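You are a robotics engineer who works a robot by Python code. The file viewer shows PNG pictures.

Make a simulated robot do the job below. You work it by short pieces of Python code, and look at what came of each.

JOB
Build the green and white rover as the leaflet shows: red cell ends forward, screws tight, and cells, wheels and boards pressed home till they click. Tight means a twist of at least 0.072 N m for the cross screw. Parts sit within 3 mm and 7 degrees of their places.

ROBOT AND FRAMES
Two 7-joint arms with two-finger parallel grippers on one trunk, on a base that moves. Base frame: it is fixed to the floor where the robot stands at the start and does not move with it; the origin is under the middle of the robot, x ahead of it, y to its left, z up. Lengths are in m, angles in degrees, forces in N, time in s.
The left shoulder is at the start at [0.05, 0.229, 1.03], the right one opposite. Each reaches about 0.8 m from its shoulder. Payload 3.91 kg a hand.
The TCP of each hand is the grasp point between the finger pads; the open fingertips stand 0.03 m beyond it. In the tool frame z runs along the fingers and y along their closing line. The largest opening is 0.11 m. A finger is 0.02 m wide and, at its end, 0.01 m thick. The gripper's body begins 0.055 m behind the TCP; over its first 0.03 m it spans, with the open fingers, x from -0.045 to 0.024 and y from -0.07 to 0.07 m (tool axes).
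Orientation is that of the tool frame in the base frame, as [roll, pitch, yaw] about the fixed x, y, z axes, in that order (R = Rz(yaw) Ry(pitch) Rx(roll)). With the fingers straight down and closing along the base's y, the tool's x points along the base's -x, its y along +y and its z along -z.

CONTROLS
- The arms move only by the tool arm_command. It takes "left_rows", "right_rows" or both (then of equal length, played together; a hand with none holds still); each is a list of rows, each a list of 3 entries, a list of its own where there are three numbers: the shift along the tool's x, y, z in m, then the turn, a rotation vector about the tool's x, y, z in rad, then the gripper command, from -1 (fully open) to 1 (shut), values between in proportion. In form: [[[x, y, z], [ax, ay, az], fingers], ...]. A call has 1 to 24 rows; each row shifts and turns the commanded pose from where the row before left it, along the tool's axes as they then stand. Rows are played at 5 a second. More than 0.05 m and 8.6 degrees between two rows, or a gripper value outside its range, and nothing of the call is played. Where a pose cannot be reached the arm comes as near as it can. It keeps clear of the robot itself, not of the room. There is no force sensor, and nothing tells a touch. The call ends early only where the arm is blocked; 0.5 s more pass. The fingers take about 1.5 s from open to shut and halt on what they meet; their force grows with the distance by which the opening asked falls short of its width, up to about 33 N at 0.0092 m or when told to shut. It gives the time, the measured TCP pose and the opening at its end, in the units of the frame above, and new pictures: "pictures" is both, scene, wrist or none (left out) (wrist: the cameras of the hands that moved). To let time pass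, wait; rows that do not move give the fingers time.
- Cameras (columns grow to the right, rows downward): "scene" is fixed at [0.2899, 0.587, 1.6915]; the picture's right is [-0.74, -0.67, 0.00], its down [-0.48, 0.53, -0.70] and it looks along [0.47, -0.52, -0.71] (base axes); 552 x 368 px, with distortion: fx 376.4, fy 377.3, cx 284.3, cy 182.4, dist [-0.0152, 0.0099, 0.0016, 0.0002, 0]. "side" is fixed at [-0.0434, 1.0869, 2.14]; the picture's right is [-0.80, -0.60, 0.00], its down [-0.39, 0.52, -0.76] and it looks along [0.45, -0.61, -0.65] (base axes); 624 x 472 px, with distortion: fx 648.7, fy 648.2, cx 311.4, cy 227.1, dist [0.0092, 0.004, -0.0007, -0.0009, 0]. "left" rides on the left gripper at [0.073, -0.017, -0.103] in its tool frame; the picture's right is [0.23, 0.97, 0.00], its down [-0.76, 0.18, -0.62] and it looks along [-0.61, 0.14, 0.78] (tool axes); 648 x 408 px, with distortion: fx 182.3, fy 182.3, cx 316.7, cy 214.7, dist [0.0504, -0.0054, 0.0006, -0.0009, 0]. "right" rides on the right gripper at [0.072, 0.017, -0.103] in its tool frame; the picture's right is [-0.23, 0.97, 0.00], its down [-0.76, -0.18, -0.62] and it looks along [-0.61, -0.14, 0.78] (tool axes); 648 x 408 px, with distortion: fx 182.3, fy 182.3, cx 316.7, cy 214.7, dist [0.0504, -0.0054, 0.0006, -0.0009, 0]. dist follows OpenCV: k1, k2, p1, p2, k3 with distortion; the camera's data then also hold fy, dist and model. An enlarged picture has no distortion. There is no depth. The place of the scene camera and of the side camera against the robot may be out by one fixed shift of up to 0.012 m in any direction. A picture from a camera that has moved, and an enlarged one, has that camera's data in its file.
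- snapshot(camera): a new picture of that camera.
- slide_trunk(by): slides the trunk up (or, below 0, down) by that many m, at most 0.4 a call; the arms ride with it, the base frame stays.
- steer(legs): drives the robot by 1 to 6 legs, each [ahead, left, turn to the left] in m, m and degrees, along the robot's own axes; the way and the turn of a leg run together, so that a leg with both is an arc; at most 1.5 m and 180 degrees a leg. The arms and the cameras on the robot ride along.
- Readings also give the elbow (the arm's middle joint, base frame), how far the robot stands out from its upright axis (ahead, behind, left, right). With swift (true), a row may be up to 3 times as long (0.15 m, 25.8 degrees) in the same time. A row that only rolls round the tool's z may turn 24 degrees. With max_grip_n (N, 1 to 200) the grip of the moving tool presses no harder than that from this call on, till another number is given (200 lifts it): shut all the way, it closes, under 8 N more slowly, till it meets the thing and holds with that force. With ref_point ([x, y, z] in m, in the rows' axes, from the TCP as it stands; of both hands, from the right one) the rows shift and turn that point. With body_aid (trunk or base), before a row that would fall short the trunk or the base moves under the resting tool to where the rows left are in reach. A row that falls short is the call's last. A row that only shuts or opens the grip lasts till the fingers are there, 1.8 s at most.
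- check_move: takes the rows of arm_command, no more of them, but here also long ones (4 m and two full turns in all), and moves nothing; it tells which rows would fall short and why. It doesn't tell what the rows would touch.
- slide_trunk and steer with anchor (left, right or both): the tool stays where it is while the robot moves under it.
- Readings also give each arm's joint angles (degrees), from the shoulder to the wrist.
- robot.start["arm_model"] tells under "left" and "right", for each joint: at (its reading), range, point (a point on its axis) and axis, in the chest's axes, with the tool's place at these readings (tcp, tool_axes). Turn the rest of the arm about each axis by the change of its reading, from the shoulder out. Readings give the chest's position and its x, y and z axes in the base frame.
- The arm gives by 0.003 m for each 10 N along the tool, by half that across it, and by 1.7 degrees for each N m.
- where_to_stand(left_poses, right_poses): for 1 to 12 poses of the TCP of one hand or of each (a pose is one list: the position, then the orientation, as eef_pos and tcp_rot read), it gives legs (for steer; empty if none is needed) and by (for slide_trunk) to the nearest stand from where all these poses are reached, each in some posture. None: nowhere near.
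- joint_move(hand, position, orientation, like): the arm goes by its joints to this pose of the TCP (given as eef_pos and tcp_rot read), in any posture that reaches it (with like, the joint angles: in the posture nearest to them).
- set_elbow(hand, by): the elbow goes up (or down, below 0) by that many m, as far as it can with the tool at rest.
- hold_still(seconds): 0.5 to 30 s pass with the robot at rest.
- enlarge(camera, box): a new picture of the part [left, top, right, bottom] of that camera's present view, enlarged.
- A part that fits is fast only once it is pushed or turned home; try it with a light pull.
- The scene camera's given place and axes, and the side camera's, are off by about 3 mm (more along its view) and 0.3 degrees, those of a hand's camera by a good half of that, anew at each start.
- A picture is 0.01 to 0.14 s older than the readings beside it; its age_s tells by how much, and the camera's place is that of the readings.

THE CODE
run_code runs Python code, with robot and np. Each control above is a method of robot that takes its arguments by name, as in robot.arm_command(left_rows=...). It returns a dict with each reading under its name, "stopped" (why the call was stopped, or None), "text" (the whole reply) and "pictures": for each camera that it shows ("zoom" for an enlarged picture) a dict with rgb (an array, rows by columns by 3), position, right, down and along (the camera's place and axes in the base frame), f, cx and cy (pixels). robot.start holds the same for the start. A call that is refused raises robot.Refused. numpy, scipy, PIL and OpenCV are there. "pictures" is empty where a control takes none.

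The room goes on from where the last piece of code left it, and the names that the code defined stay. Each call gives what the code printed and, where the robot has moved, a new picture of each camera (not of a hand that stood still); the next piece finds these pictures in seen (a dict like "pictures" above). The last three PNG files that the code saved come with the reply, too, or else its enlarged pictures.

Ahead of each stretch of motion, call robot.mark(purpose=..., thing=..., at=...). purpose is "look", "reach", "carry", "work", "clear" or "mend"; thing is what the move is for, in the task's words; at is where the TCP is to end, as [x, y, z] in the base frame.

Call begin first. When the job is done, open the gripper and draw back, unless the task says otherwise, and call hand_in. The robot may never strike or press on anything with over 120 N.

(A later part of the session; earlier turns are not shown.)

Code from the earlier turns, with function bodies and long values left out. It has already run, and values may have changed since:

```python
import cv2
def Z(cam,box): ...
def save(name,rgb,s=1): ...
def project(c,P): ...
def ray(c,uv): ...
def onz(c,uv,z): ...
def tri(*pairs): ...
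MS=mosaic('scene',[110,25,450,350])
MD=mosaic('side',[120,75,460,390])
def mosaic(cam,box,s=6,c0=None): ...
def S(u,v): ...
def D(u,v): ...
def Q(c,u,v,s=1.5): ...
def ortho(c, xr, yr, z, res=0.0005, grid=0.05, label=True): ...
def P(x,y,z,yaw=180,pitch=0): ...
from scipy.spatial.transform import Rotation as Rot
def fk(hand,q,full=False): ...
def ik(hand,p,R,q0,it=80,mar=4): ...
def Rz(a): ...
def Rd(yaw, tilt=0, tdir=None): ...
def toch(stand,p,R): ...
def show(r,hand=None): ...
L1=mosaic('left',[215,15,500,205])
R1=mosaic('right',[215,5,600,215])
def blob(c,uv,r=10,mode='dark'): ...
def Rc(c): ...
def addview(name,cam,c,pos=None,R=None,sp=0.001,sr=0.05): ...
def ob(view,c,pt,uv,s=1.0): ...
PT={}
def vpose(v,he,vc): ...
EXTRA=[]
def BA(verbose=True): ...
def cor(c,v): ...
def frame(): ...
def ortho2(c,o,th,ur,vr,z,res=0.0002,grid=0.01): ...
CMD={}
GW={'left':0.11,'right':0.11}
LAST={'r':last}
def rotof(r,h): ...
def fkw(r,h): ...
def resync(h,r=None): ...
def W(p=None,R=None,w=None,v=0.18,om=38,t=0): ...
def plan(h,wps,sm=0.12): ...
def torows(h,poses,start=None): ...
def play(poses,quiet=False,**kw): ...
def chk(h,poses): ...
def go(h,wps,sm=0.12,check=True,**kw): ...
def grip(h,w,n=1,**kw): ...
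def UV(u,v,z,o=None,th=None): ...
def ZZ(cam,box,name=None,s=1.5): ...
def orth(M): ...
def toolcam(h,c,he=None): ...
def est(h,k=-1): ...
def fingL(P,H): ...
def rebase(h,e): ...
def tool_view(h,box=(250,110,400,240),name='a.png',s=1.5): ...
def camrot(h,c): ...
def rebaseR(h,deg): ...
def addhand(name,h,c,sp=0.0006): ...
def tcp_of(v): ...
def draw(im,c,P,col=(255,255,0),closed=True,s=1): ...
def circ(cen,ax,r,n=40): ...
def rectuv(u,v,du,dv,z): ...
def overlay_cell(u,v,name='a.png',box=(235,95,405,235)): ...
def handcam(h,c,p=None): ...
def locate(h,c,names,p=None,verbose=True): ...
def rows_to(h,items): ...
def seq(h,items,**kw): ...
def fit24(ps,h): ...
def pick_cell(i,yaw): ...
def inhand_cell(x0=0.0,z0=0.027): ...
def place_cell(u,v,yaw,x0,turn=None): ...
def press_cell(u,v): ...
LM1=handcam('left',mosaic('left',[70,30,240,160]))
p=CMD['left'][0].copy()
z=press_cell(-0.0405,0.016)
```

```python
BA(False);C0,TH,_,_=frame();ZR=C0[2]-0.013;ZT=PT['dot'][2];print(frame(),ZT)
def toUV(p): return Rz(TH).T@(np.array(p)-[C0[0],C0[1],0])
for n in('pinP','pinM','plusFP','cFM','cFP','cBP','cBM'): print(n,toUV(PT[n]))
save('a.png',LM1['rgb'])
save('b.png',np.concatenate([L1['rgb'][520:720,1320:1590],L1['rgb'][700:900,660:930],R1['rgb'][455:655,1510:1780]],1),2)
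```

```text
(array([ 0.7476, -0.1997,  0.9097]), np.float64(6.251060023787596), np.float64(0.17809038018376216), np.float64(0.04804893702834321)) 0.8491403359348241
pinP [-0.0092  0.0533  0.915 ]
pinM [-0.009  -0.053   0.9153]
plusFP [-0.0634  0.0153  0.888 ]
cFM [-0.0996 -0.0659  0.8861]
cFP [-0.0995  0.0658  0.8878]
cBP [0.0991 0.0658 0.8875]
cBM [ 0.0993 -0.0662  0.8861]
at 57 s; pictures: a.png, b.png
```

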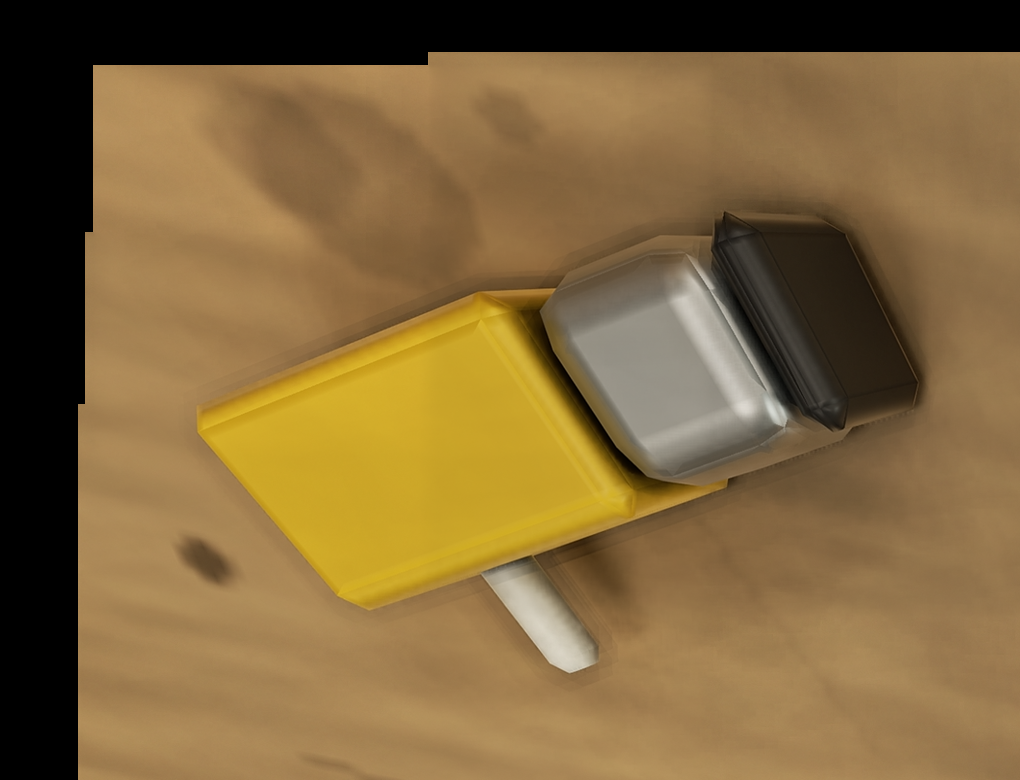

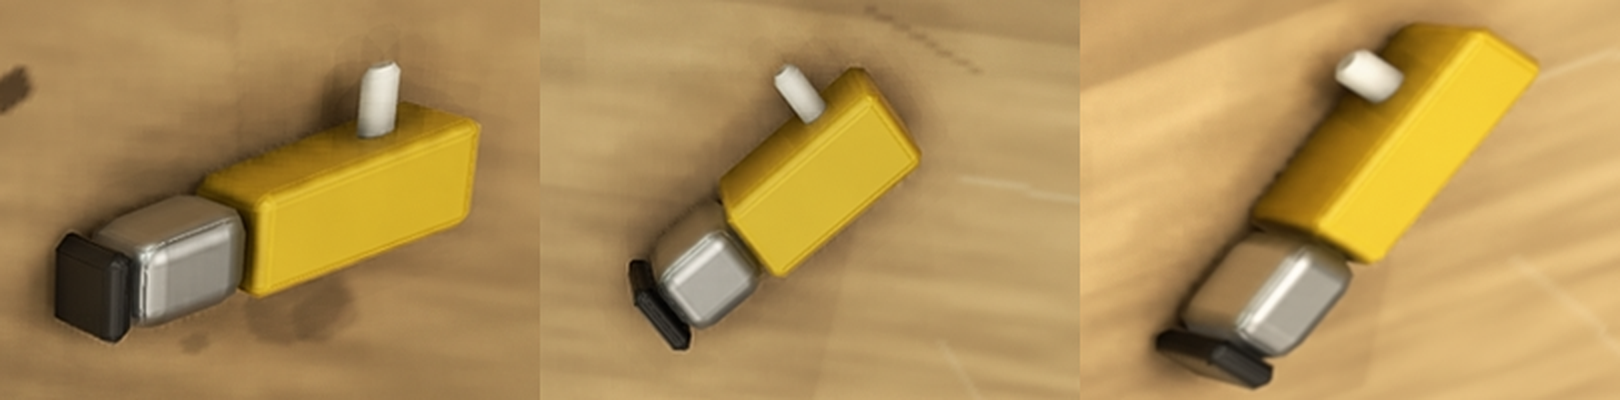

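```python
cS=cor(MS,'S');cD=cor(MD,'D');cL1=cor(L1,'L1');cR1=cor(R1,'R1')
def strip(cams,o,th,ur,vr,z,res=0.0002,grid=0.01): return np.concatenate([ortho2(c,o,th,ur,vr,z,res,grid) for c in cams],1)
M0=[([0.653,0.181],126),([0.772,-0.043],142),([0.968,0.087],30),([1.012,0.242],243)]
zt=ZT+0.021
save('a.png',np.concatenate([strip([cS,LM1,cL1],*M0[0],(-0.045,0.045),(-0.03,0.03),zt),strip([cS,cL1,cR1],*M0[1],(-0.045,0.045),(-0.03,0.03),zt)],1))
save('b.png',np.concatenate([strip([cS,cD,cR1],*M0[2],(-0.045,0.045),(-0.03,0.03),zt),strip([cS,cD,cR1],*M0[3],(-0.045,0.045),(-0.03,0.03),zt)],1))
```

```text
at 57 s; pictures: a.png, b.png
```

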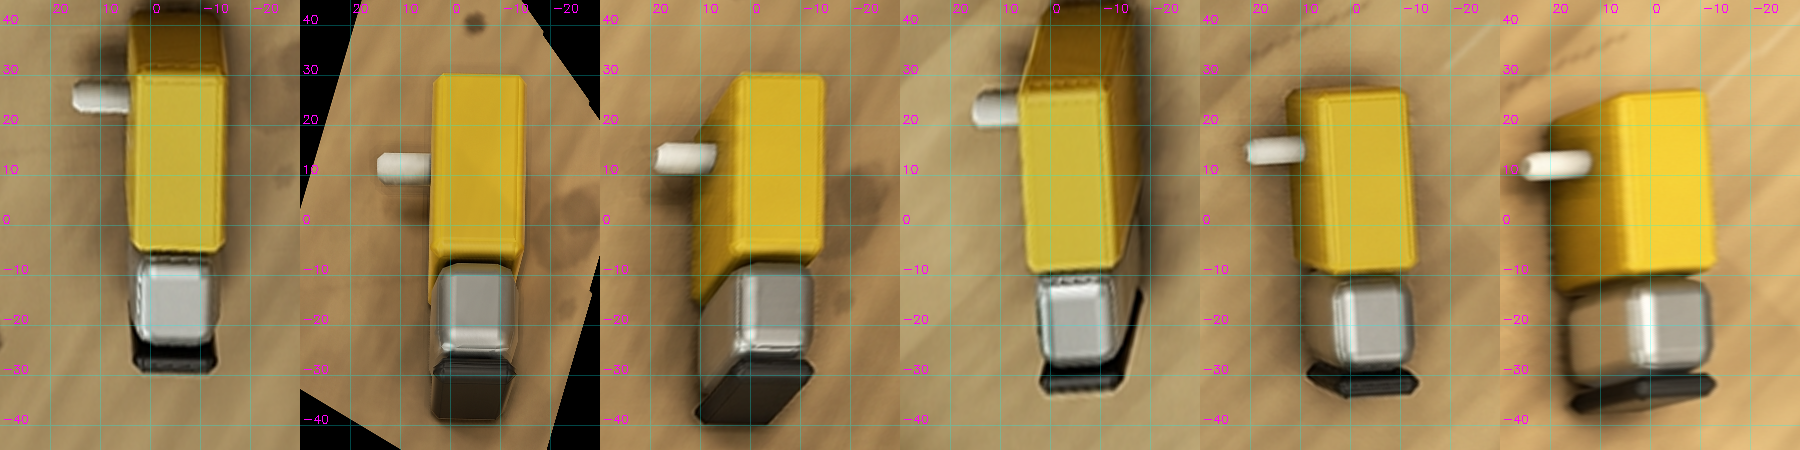

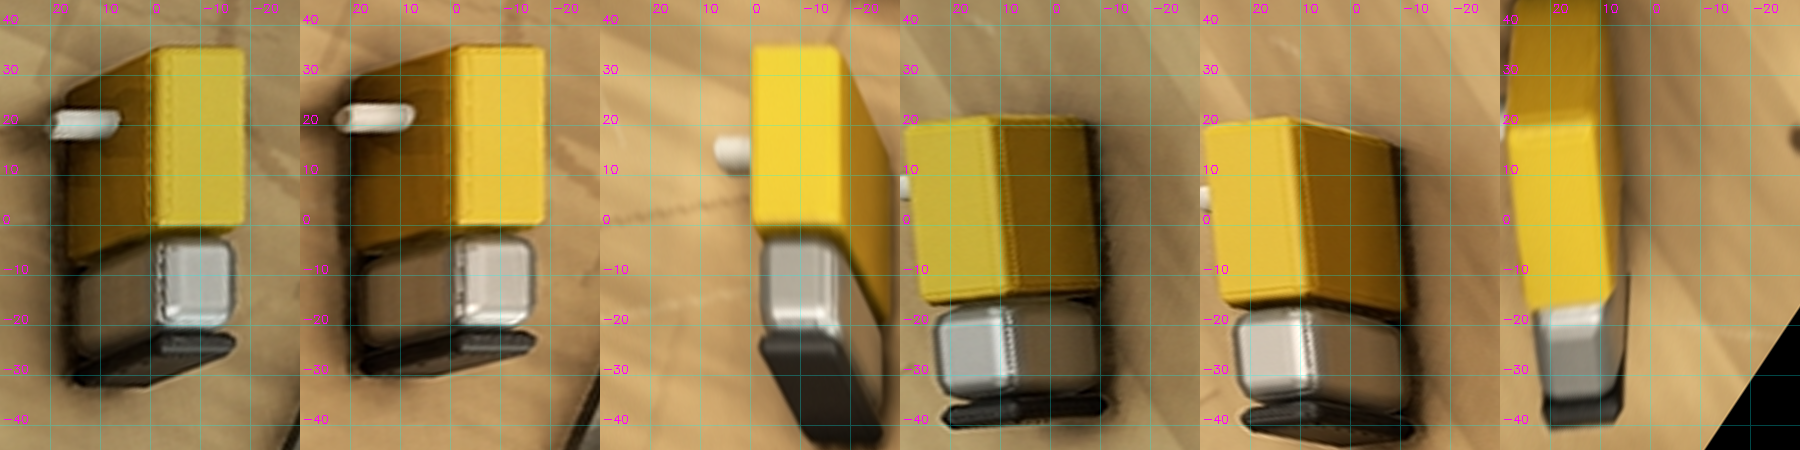

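```python
MOT=[(UV(-0.0004,-0.0053,ZT,*M0[0]),125.7),(UV(-0.0034,-0.0038,ZT,*M0[1]),144.4),(UV(0.0054,-0.0093,ZT,*M0[2]),30.0),(UV(-0.010,0.0175,ZT,*M0[3]),248.4)]
print(MOT)
MH=0.0215
def dirv(a): return np.array([np.cos(np.radians(a)),np.sin(np.radians(a)),0])
def boxlines(x0,x1,hy,hz):
    c=np.array([[x,y,z] for x in(x0,x1) for y,z in[(-hy,-hz),(hy,-hz),(hy,hz),(-hy,hz)]])
    return [c[:4],c[4:]]+[c[[i,i+4]] for i in range(4)]
MODEL_M=boxlines(-0.0064,0.0306,0.0092,MH/2)+boxlines(-0.0306,-0.0266,0.0087,MH/2)+[circ([0.0186,y,0],[0,1,0],0.0027,16) for y in(0.0092,0.0212)]
def drawm(im,c,model,p,R,col=(0,255,255),s=1):
    for L in model: draw(im,c,np.array(p)+L@R.T,col,s=s)
def up(z,s): return cv2.resize(z['rgb'],None,fx=s,fy=s,interpolation=cv2.INTER_CUBIC)
pm,am=MOT[0];g=pm-0.0225*dirv(am)+[0,0,MH-0.010+0.03];p0=CMD['left'][0]
robot.mark(purpose="reach",thing="motor",at=g.tolist())
ps=plan('left',[W([p0[0],p0[1],0.965],v=0.1),W(g+[-0.01,-0.02,0.07],Rd(am),0.034,om=42),W(g+[0,0,0.035],v=0.14),W(g,v=0.06)],sm=0.1)
print(len(ps),chk('left',ps))
r=play({'left':ps})
z=Z('left',[235,110,405,235]);im=up(z,1.6)
RM_L=np.array([[-1,0,0],[0,1,0],[0,0,-1.]])
drawm(im,toolcam('left',z),MODEL_M,[-0.0225,0,0.02+MH/2],RM_L,s=1.6);save('a.png',im)
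```

```text
[(array([0.6575, 0.1838, 0.8491]), 125.7), (array([ 0.777 , -0.0421,  0.8491]), 144.4), (array([0.9773, 0.0816, 0.8491]), 30.0), (array([1.0321, 0.243 , 0.8491]), 248.4)]
23 every row is in reach
l n=23 t=62 cmd [0.6707 0.1655 0.8906] err [-0.9  2.   0.5] [-1.5  0.3 -0. ] [-0.5  0.3 -0.8] rot [ 0.13  0.34 -0.1 ] w=33.1 [107, 80, -114, 119, -91, 82, -16]
at 62 s; pictures: scene, left, side, a.png
```

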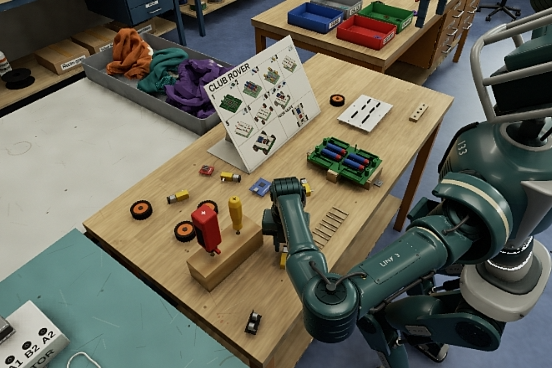

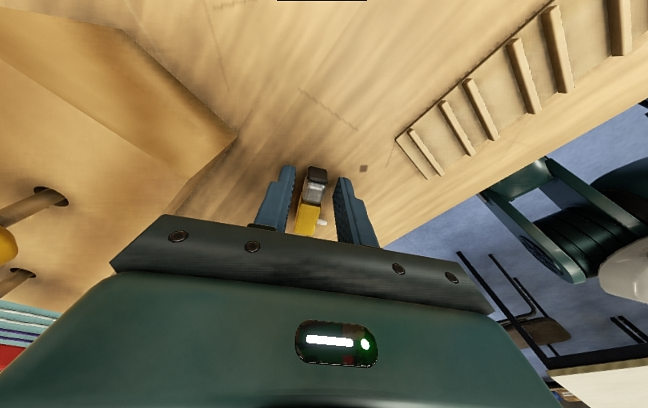

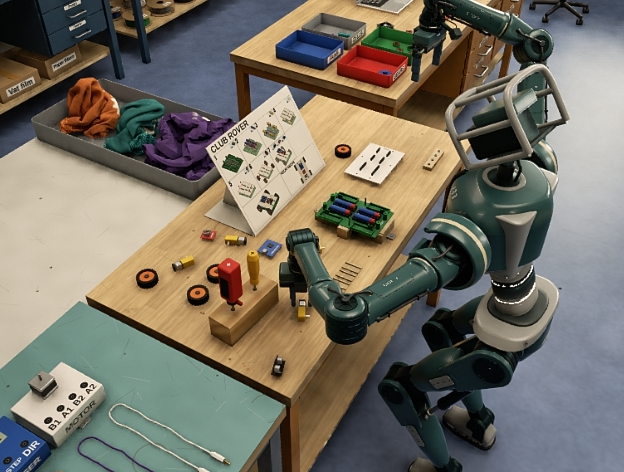

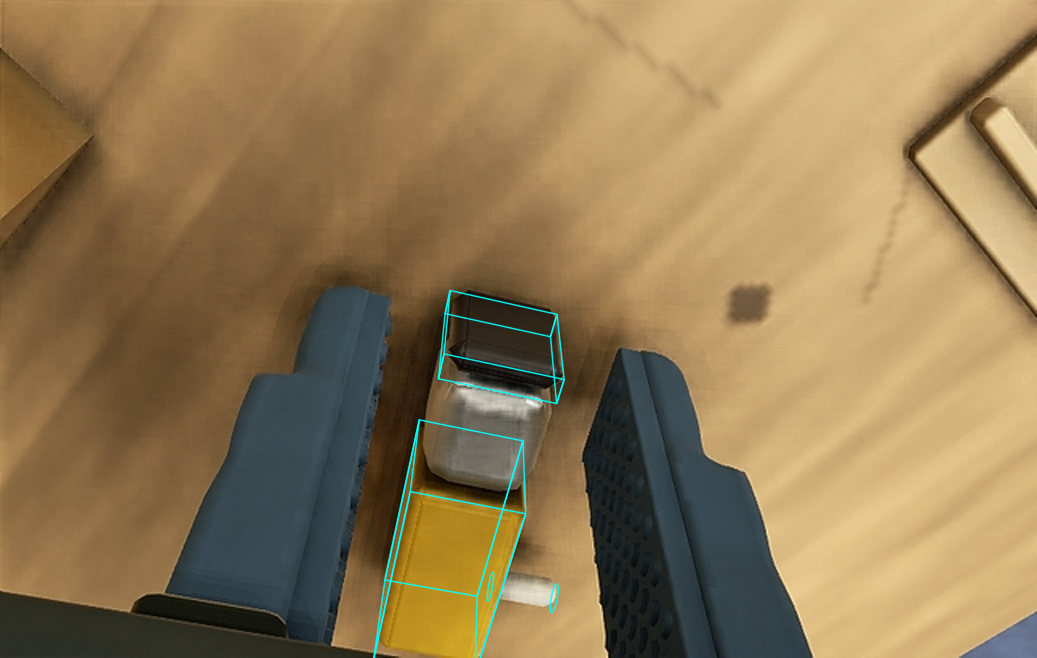

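```python
RL_H=np.array([[0,0,1],[-1,0,0],[0,-1,0.]]).T; RR_H=np.array([[0,0,1],[1,0,0],[0,1,0.]]).T
HM=np.array([0.68,-0.17,1.04])
pL=HM-RL_H@[-0.0225,0,0.03075]; pR=HM-RR_H@[-0.0005,0,0.03075]
g=CMD['left'][0]; GW['left']=0.0
psL=plan('left',[W(g+[0,0,0.05],v=0.12),W(pL,RL_H,om=36)],sm=0.15); GW['left']=0.034
psR=plan('right',[W(pR-[0,0.045,0],RR_H,0.034,om=36)],sm=0.15)
print(len(psL),len(psR)); print(chk('left',psL)); print(chk('right',psR+[(pR,RR_H,0.034)]))
st=(0.303,-0.195,0.1,1.1095)
for h,p,R in(('left',pL,RL_H),('right',pR,RR_H)):
    q,e,a=ik(h,*toch(st,p,R),LAST['r'][h+'_joint angles']);print(q.round(),e,a,fk(h,q,True)[2][3]+[st[0],st[1],st[3]])
```

```text
18 19
every row is in reach
every row is in reach
[ 68.  61. -74. 122. -15.  31. -85.] 1.3668035872266426e-16 2.2076716392830835e-14 [0.5089 0.2968 1.0533]
[ -62.  139.   42.  121.   62.   40. -154.] 0.0005928065736724375 0.10151653333378693 [ 0.5749 -0.6165  1.2107]
at 62 s; pictures: scene, side
```

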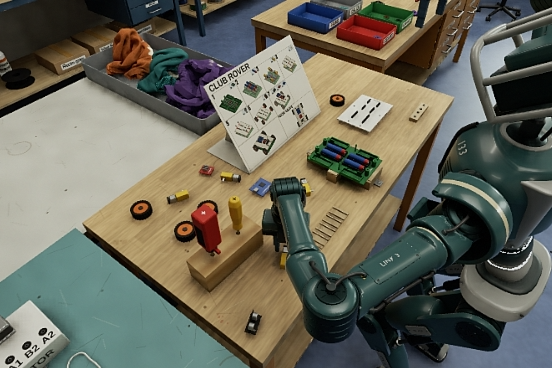

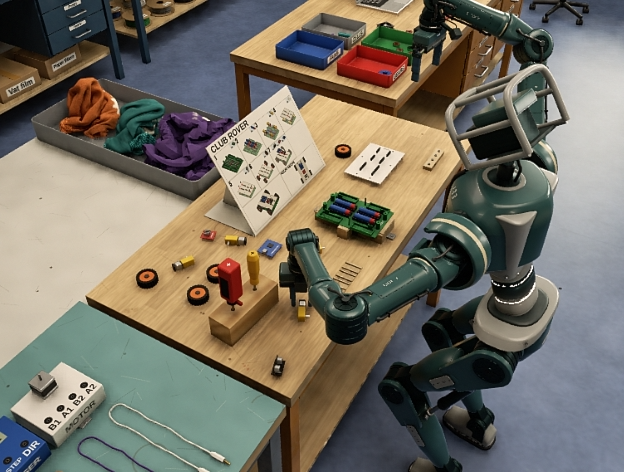

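```python
later=[(pR-[0,0.045,0],RR_H,0.03),(pR,RR_H,0.03),(UV(0.053,-0.0535,0.98),Rd(TH),0.03),(UV(0.053,-0.0535,0.93),Rd(TH),0.03),(pR,RR_H,0.03),(UV(-0.053,0.0535,0.98),Rd(TH-180),0.03),(UV(-0.053,0.0535,0.93),Rd(TH-180),0.03)]
print(robot.check_move(right_rows=torows('right',later))['text'])
for q0 in([110,20,-110,100,-70,80,0],[110,20,-110,100,-70,-80,0],[110,20,-110,100,70,80,0],[110,20,110,100,70,80,0],[110,20,70,100,70,80,0]):
    q=q0;print()
    for p,R,w in later:
        q,e,a=ik('right',*toch(st,p,R),q);print(q.round(),round(e,4),round(a,1),fk('right',q,True)[2][3]+[st[0],st[1],st[3]])
```

```text
right hand would fall short: row 3, 4, 5, 6, 7 (row 3: joint 1, 2 at its end (1 is at the shoulder); short by 0.088 m and 73.0 degrees; another posture of the arm reaches the last pose; with body_aid the robot looks for a place from which the rows are in reach)

[ 53.  58. -61. 121. -28.  33. -77.] 0.0 0.0 [ 0.5025 -0.6775  1.0101]
[ 55.  50. -63. 121. -38.  27. -68.] 0.0 0.0 [ 0.5332 -0.6502  0.9961]
[ 104.   18.  -99.   81.  -77.   88. -125.] 0.0 0.0 [ 0.6459 -0.5025  1.1768]
[  98.   19.  -99.   82.  -82.   84. -124.] 0.0 0.0 [ 0.6508 -0.5042  1.1466]
[ 60.  51. -68. 121. -32.  26. -74.] 0.0 0.0 [ 0.5366 -0.6541  1.0103]
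[ 114.    7. -105.   97.  -67.   77.   77.] 0.0 0.0 [ 0.6383 -0.443   1.2309]
[ 102.    8. -101.   98.  -79.   79.   81.] 0.0 0.0 [ 0.6565 -0.4474  1.1717]

[ 109.   56. -127.  121. -144.  -36.   47.] 0.0 0.0 [ 0.5346 -0.6708  1.1607]
[ 106.   48. -123.  121. -134.  -30.   38.] 0.0 0.0 [ 0.5669 -0.6438  1.1589]
[ 148.  -15. -143.   88. -160.  -60.    9.] 0.2212 28.9 [ 0.5247 -0.3335  1.352 ]
[ 143.  -16. -143.   91. -160.  -53.    8.] 0.2303 28.9 [ 0.5414 -0.3253  1.3359]
[ 106.   48. -123.  121. -134.  -30.   38.] 0.0 0.0 [ 0.567  -0.6437  1.1592]
[ 110.    8. -100.   97.  -71.   81.   79.] 0.0 0.0 [ 0.646  -0.4479  1.2099]
[ 102.    8. -101.   98.  -79.   80.   81.] 0.0 0.0 [ 0.6566 -0.4476  1.1707]

[ 71.  61. -82. 121.  -8.  30. -95.] 0.0 0.0 [ 0.5123 -0.6856  1.0576]
[ 65.  52. -75. 121. -23.  24. -82.] 0.0 0.0 [ 0.5408 -0.6578  1.0283]
[ 104.   18.  -99.   81.  -76.   88. -125.] 0.0 0.0 [ 0.6458 -0.5023  1.1777]
[  98.   19.  -99.   82.  -82.   84. -124.] 0.0 0.0 [ 0.6508 -0.5042  1.1466]
[ 60.  51. -68. 121. -32.  26. -74.] 0.0 0.0 [ 0.5366 -0.6541  1.0103]
[ 114.    7. -105.   97.  -67.   77.   77.] 0.0 0.0 [ 0.6383 -0.443   1.2309]
[ 102.    8. -101.   98.  -79.   79.   81.] 0.0 0.0 [ 0.6565 -0.4474  1.1717]

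[135. -19. 143. 122.  96. 111. 168.] 0.1124 40.9 [ 0.5727 -0.3344  1.3101]
[141. -19. 143. 128. 103. 111. 168.] 0.1672 46.8 [ 0.5519 -0.3344  1.3307]
[143. -19. 143. 103.  55.  61. 156.] 0.2496 37.8 [ 0.5433 -0.3344  1.3381]
[138. -19. 143. 106.  59.  54. 154.] 0.2661 39.6 [ 0.562  -0.3344  1.3211]
[141. -19. 143. 128. 103. 111. 168.] 0.1672 46.8 [ 0.5519 -0.3344  1.3307]
[166. -19. 143. 132. 160. -96. 162.] 0.4975 69.2 [ 0.4403 -0.3344  1.3939]
[166. -19. 143. 139. 160. -90. 165.] 0.5171 69.1 [ 0.4403 -0.3344  1.3939]

[ 21.  24. -13. 121. -75.  68. -43.] 0.0 0.0 [ 0.4738 -0.5453  0.8502]
[ 29.  30. -28. 121. -75.  53. -43.] 0.0 0.0 [ 0.5    -0.5689  0.8774]
[ 103.   18.  -98.   81.  -77.   88. -125.] 0.0 0.0 [ 0.6462 -0.5027  1.1754]
[  98.   19.  -99.   82.  -82.   84. -124.] 0.0 0.0 [ 0.6508 -0.5042  1.1465]
[ 60.  51. -68. 121. -32.  26. -74.] 0.0 0.0 [ 0.5366 -0.6541  1.0102]
[ 114.    7. -105.   97.  -67.   77.   77.] 0.0 0.0 [ 0.6383 -0.443   1.2309]
[ 102.    8. -101.   98.  -79.   79.   81.] 0.0 0.0 [ 0.6565 -0.4474  1.1717]
at 62 s; pictures: scene, side
```

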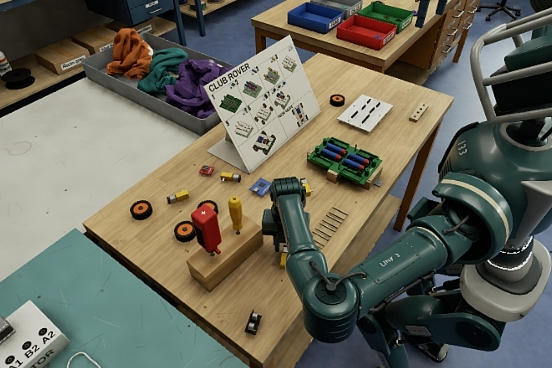

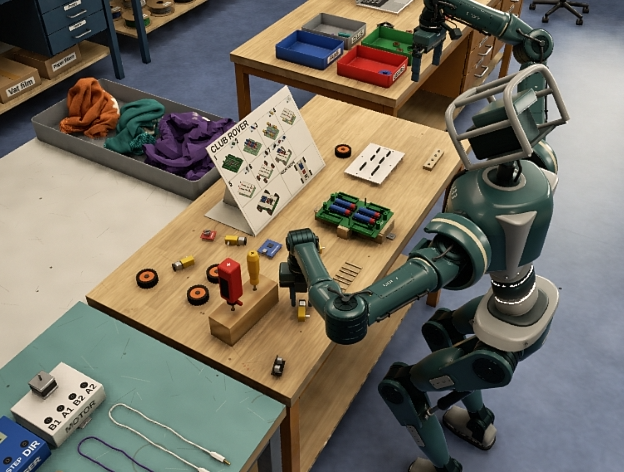

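```python
HM=np.array([0.73,-0.19,1.05])
pL=HM-RL_H@[-0.0225,0,0.03075]; pR=HM-RR_H@[-0.0005,0,0.03075]
pre=pR-[0,0.04,0]
q,e,a=ik('right',*toch(st,pre,RR_H),[80,50,-90,110,-10,40,-90]);print(q.round(),e,a)
def eul(R): return Rot.from_matrix(R).as_euler('xyz',degrees=True).tolist()
import warnings; warnings.simplefilter('ignore')
print(eul(RR_H),np.abs(Rot.from_euler('xyz',eul(RR_H),degrees=True).as_matrix()-RR_H).max())
robot.mark(purpose="reach",thing="motor",at=pR.tolist())
r=robot.joint_move(hand='right',position=pre.tolist(),orientation=eul(RR_H),like=q.tolist());LAST['r']=r;show(r,'right')
CMD['right']=(pre,RR_H)
print(fkw(r,'right')[0]-pre,np.degrees(Rot.from_matrix(fkw(r,'right')[1]@RR_H.T).as_rotvec()))
```

```text
[ 66.  57. -71. 110. -16.  39. -85.] 3.64275408404521e-16 2.904698257755497e-14
[-90.0, -90.0, 0.0] 2.220446049250313e-16
{'t': 66.4, 'stopped': None, 'right_eef_pos': [0.73, -0.2609, 1.0502], 'right_tcp_rot': [-176.3, -90.0, 86.7], 'right_width': 0.11, 'right_joint angles': [76.8, 57.8, -84.4, 110.0, -5.0, 38.1, -94.6], 'right_elbow': [0.5347, -0.6729, 1.0715]}
[ 0.0014 -0.0002  0.0001] [-0.0898 -0.084   0.181 ]
at 66 s; pictures: scene, right, side
```

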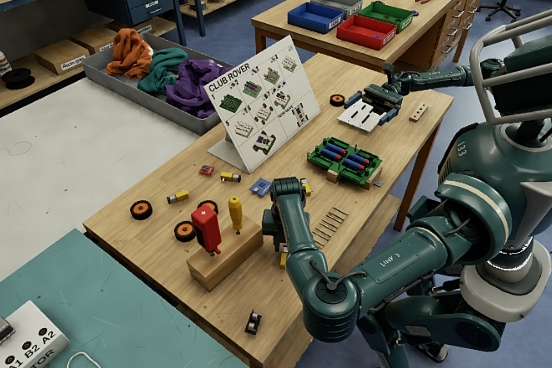

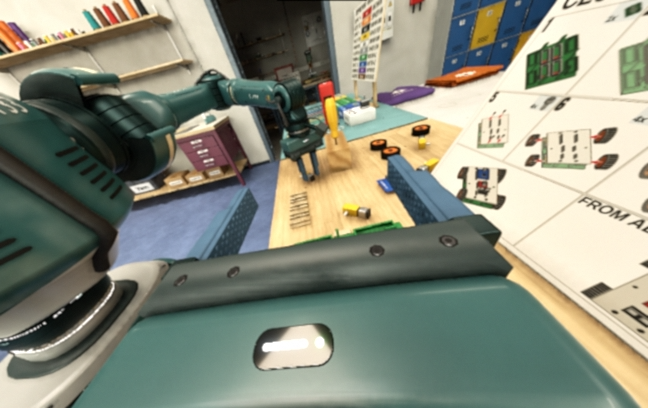

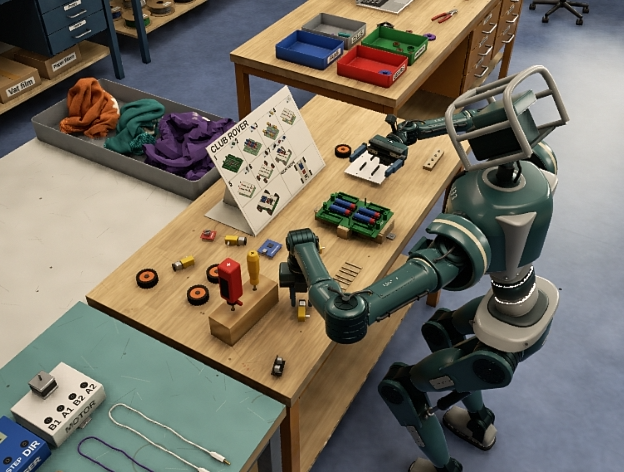

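```python
robot.mark(purpose="carry",thing="motor",at=pL.tolist())
g=CMD['left'][0]
psL=rows_to('left',[0.0]); GW['left']=0.0
psL+=plan('left',[W(g+[0,0,0.05],v=0.12),W(pL+[0,0.03,0],RL_H,om=38),W(pL,v=0.1)],sm=0.12)
psR=[(pre,RR_H,0.11)]+[(pre,RR_H,w) for w in np.linspace(0.10,0.034,10)]
r=play({'left':psL,'right':psR})
zl=Z('left',[235,110,405,245]);im=up(zl,1.6);drawm(im,toolcam('left',zl),MODEL_M,[-0.0225,0,0.02+MH/2],RM_L,s=1.6);save('a.png',im)
zr=Z('right',[240,110,410,245]);save('b.png',zr['rgb'],1.6)
```

```text
l n=19 t=71 cmd [ 0.73   -0.1592  1.0725] err [ 0.4  0.5 -1. ] [ 0.4  0.3 -0.7] [ 0.1 -0.5 -0.1] rot [ 0.08 -0.06 -0.1 ] w=16.7 [80, 54, -84, 111, -6, 33, -90]
r n=19 t=71 cmd [ 0.73   -0.2608  1.0505] err [ 0.  -0.4  0.1] [ 0.7 -0.1 -0.5] [-0.4 -1.1 -0.1] rot [-0.1  -0.03  0.  ] w=33.6 [77, 58, -84, 110, -5, 38, -94]
at 71 s; pictures: scene, right, left, side, a.png, b.png
```

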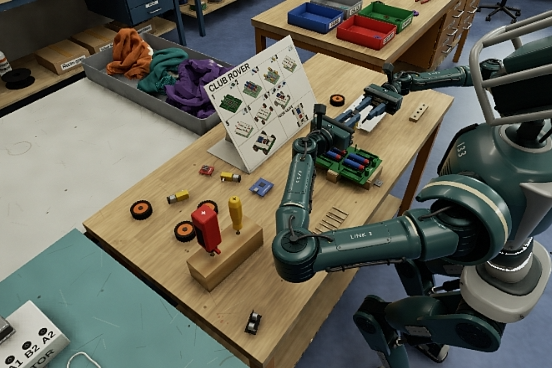

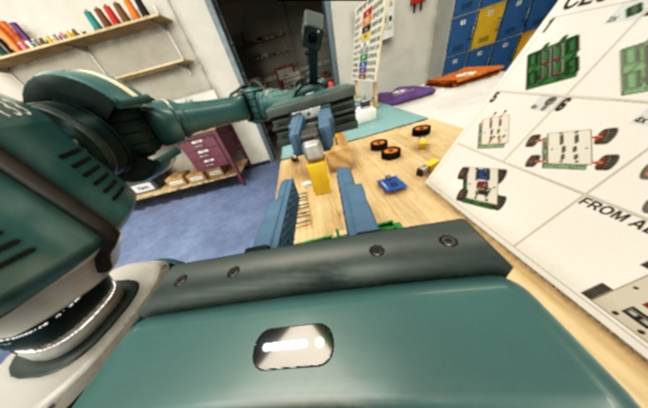

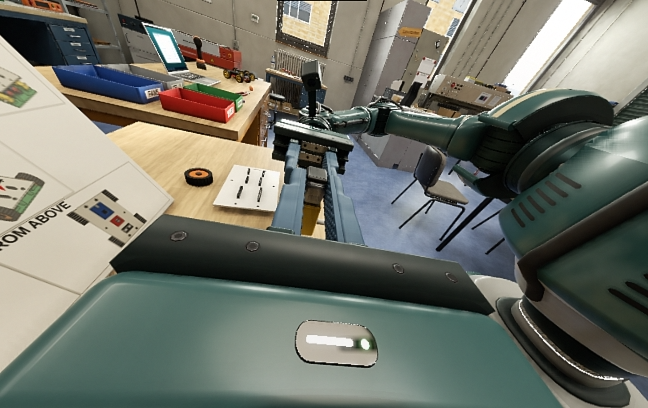

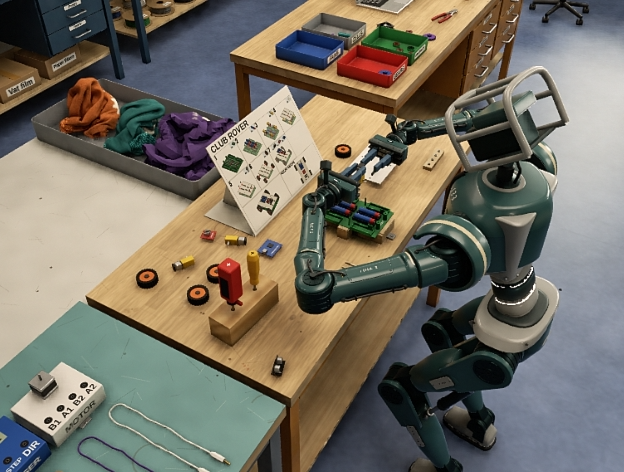

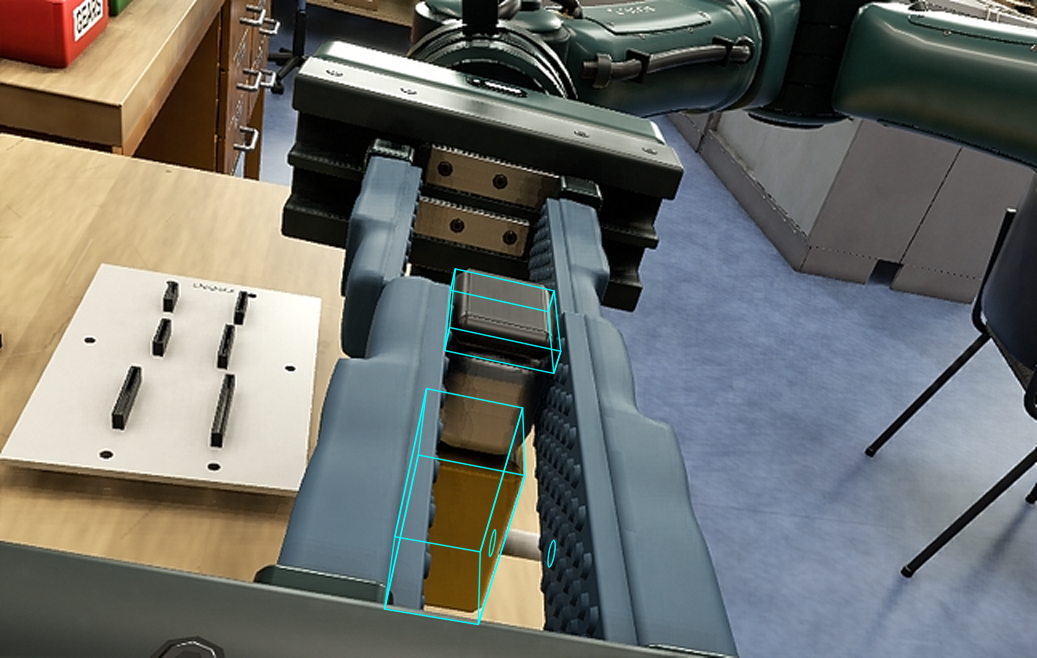

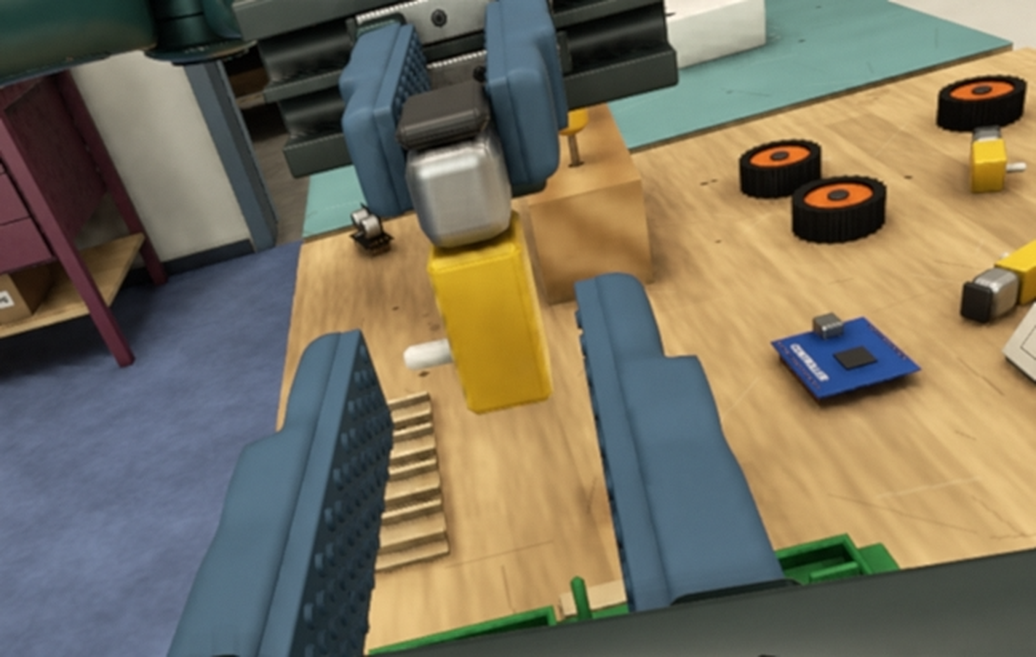

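```python
FR=[Q(zr,360,330,1.6),Q(zr,576,283,1.6),Q(zr,393,418,1.6),(R1,(204,1098)),(R1,(263,1207)),(R1,(1031,918)),(R1,(1031,1055))]
def fingR(P,H):
    q=np.array([onz(toolcam('right',c,H['right']),uv,0.03) for c,uv in FR])
    return [((q[3,0]+q[4,0]+q[5,0]+q[6,0])/4)/0.0003,((q[0,1]+q[1,1]+q[3,1]+q[5,1])/4)/0.00015,((q[5,1]-q[3,1])-(q[1,1]-q[0,1])-0.0764)/0.0003]
print(np.array([onz(toolcam('right',c),uv,0.03) for c,uv in FR])*1e3)
EXTRA.append(fingR);BA();C0,TH,_,_=frame();ZR=C0[2]-0.013;ZT=PT['dot'][2];print(frame(),ZT)
print(np.array([onz(toolcam('right',c),uv,0.03) for c,uv in FR])*1e3)
cl_=handcam('left',zl);cr_=handcam('right',zr)
pl,Rl=est('left');im=up(zr,1.6);drawm(im,cr_,MODEL_M,pl+Rl@[-0.0215,0,0.03075],Rl@RM_L,s=1.6);save('b.png',im[:500,250:750],1.5)
```

```text
[[  7.7361 -18.2669  30.    ]
 [  7.789   17.6473  30.    ]
 [ -9.9628 -17.8966  30.    ]
 [  7.6689 -56.6671  30.    ]
 [-11.7067 -56.5626  30.    ]
 [  7.8425  55.9148  30.    ]
 [-11.8207  56.0191  30.    ]]
rms 0.5 bad [('R0', 'dot2', [-5.3, 3.5])]
scene [-6.2  4.   4. ] [-0.18  0.1   0.12]
side [-5.1  3.3  3.8] [-0.04  0.28  0.26]
left [0.8 1.9 1.5] [ 0.17  0.18 -0.03]
right [-0.1 -0.4 -0.2] [-0.18 -0.06  0.07]
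L0 [-0.6  0.1 -0.2] [0.   0.01 0.  ]
R0 [ 1.7 -0.9  0.5] [-0.02 -0.04 -0.01]
L1 [-1.   0.1  0.2] [0.   0.02 0.05]
R1 [0.2 0.5 0.1] [0.01 0.01 0.  ]
L2 [-0.1  0.1 -0.3] [ 0.    0.   -0.04]
L3 [ 0.6 -0.4  0. ] [-0.01 -0.01  0.  ]
L4 [-0.6  0.2  0.1] [0.   0.01 0.  ]
(array([ 0.7473, -0.1997,  0.9095]), np.float64(6.2211246888143075), np.float64(0.17809595486765212), np.float64(0.04803899900725392)) 0.8489582440014234
[[  9.5615 -17.8564  30.    ]
 [  9.5831  17.9057  30.    ]
 [ -8.0746 -17.5074  30.    ]
 [  9.5277 -56.0923  30.    ]
 [ -9.7787 -56.0161  30.    ]
 [  9.6034  56.0127  30.    ]
 [ -9.9909  56.1068  30.    ]]
at 71 s; pictures: b.png
```

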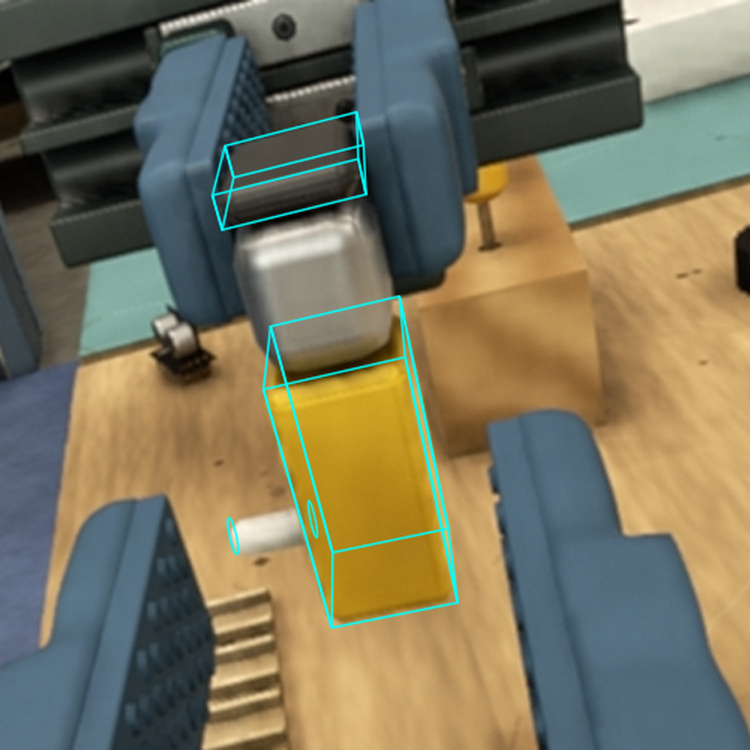

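```python
robot.mark(purpose="reach",thing="motor",at=pR.tolist())
def handover():
    psR=rows_to('right',[[W(pR+[0,-0.0003,0],v=0.06)],0.0])
    r=play({'right':psR})
    return r
r=handover()
zr=Z('right',[240,110,410,245]);im=up(zr,1.6)
RM_R=np.array([[-1,0,0],[0,-1,0],[0,0,1.]])
drawm(im,toolcam('right',zr),MODEL_M,[0,0,0.03075],RM_R,s=1.6);save('b.png',im)
```

```text
r n=6 t=73 cmd [ 0.73   -0.221   1.0505] err [ 0.2  1.8 -0.2] [ 0.9  1.  -0.3] [ 0.   0.6 -0.6] rot [-0.09 -0.05  0.1 ] w=17.7 [77, 52, -84, 110, -7, 32, -93]
at 73 s; pictures: scene, right, side, b.png
```

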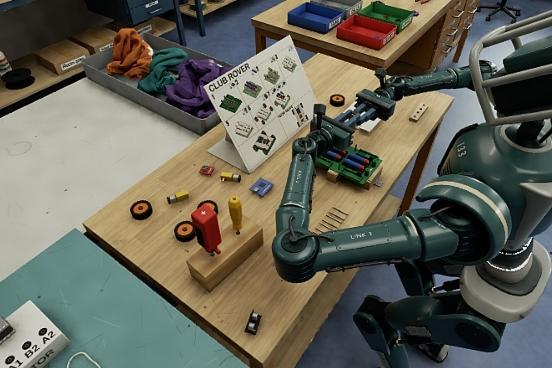

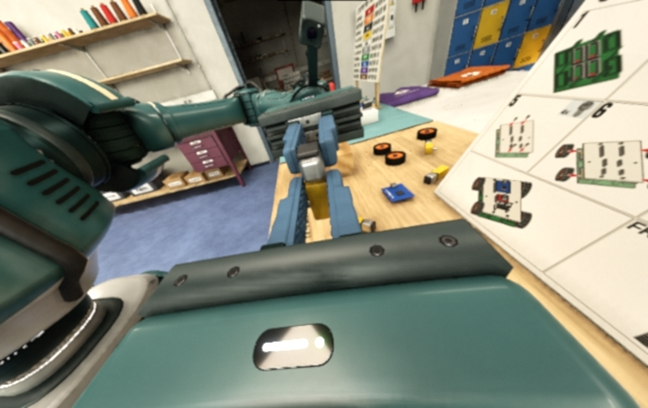

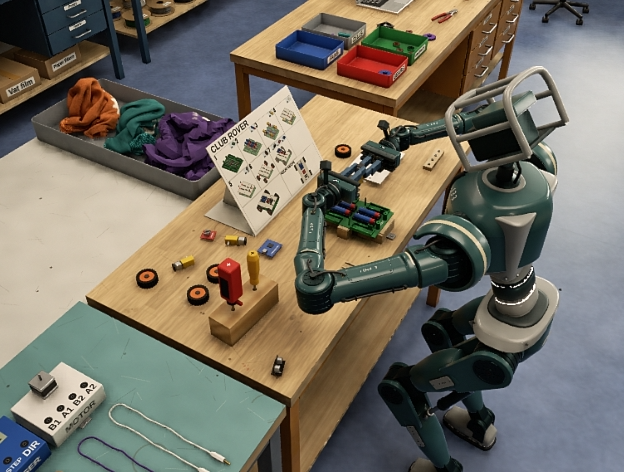

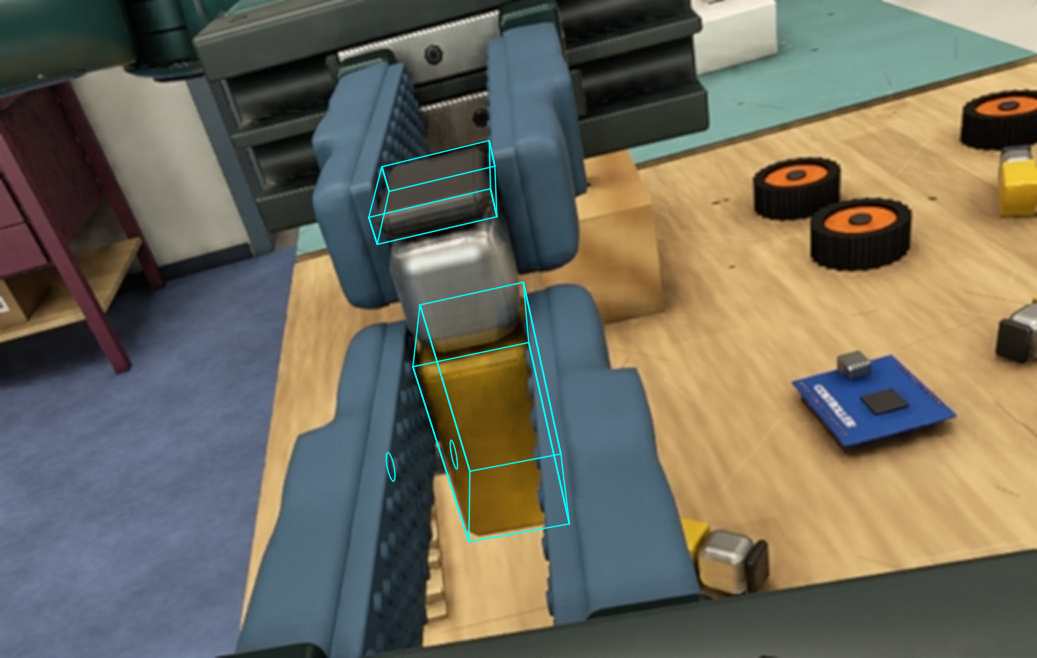

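```python
robot.mark(purpose="carry",thing="motor",at=UV(0.053,-0.0535,0.9295).tolist())
pm,am=MOT[1];g=pm-0.0215*dirv(am)+[0,0,MH-0.010+0.03]
psL=rows_to('left',[0.034]);GW['left']=0.034
psL+=plan('left',[W(pL+[0,0.035,0],v=0.12),W(g+[0,0,0.07],Rd(am),om=40),W(g+[0,0,0.035],v=0.12),W(g,v=0.06)],sm=0.1);GW['left']=0.0
tg=UV(0.053,-0.0535,0.96)
psR=[(CMD['right'][0],RR_H,0.0)]*3+plan('right',[W(tg+[0,0,0.025],Rd(TH),om=41),W(tg,v=0.08)],sm=0.1)
print(len(psL),len(psR),chk('left',psL),chk('right',psR))
r=play({'left':psL,'right':psR})
zl=Z('left',[235,110,405,245]);im=up(zl,1.4);drawm(im,toolcam('left',zl),MODEL_M,[-0.0215,0,0.02+MH/2],RM_L,s=1.4);save('a.png',im)
zr=Z('right',[235,105,435,245]);pr=locate('right',zr,['postBM','postBP','postFM','postFP'])
im=up(zr,1.6);drawm(im,toolcam('right',zr),MODEL_M,[0,0,0.03075],RM_R,s=1.6);c=handcam('right',zr)
for u in(-0.053,0.053): draw(im,c,rectuv(u,-0.0535,0.034,0.0128,C0[2]-0.014),(255,255,0),s=1.6)
save('b.png',im)
```

```text
22 22 every row is in reach every row is in reach
l n=22 t=78 cmd [ 0.7945 -0.0546  0.8906] err [-1.   0.6  1. ] [0.8 1.2 0.3] [ 0.3 -0.2 -0.1] rot [0.2 0.1 0.2] w=33.9 [112, 26, -127, 92, -70, 64, 20]
r n=22 t=78 cmd [ 0.8058 -0.2472  0.96  ] err [ 0.7 -0.4 -0.1] [ 0.9  0.5 -0.2] [-2.6 -1.1 -1.1] rot [-0.18 -0.22 -0.02] w=17.7 [108, 17, -109, 82, -71, 80, -126]
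locate n=2 tcp [ 0.8099 -0.2448  0.9537] -cmd [ 4.   2.4 -6.3] res 0.5
at 78 s; pictures: scene, right, left, side, a.png, b.png
```

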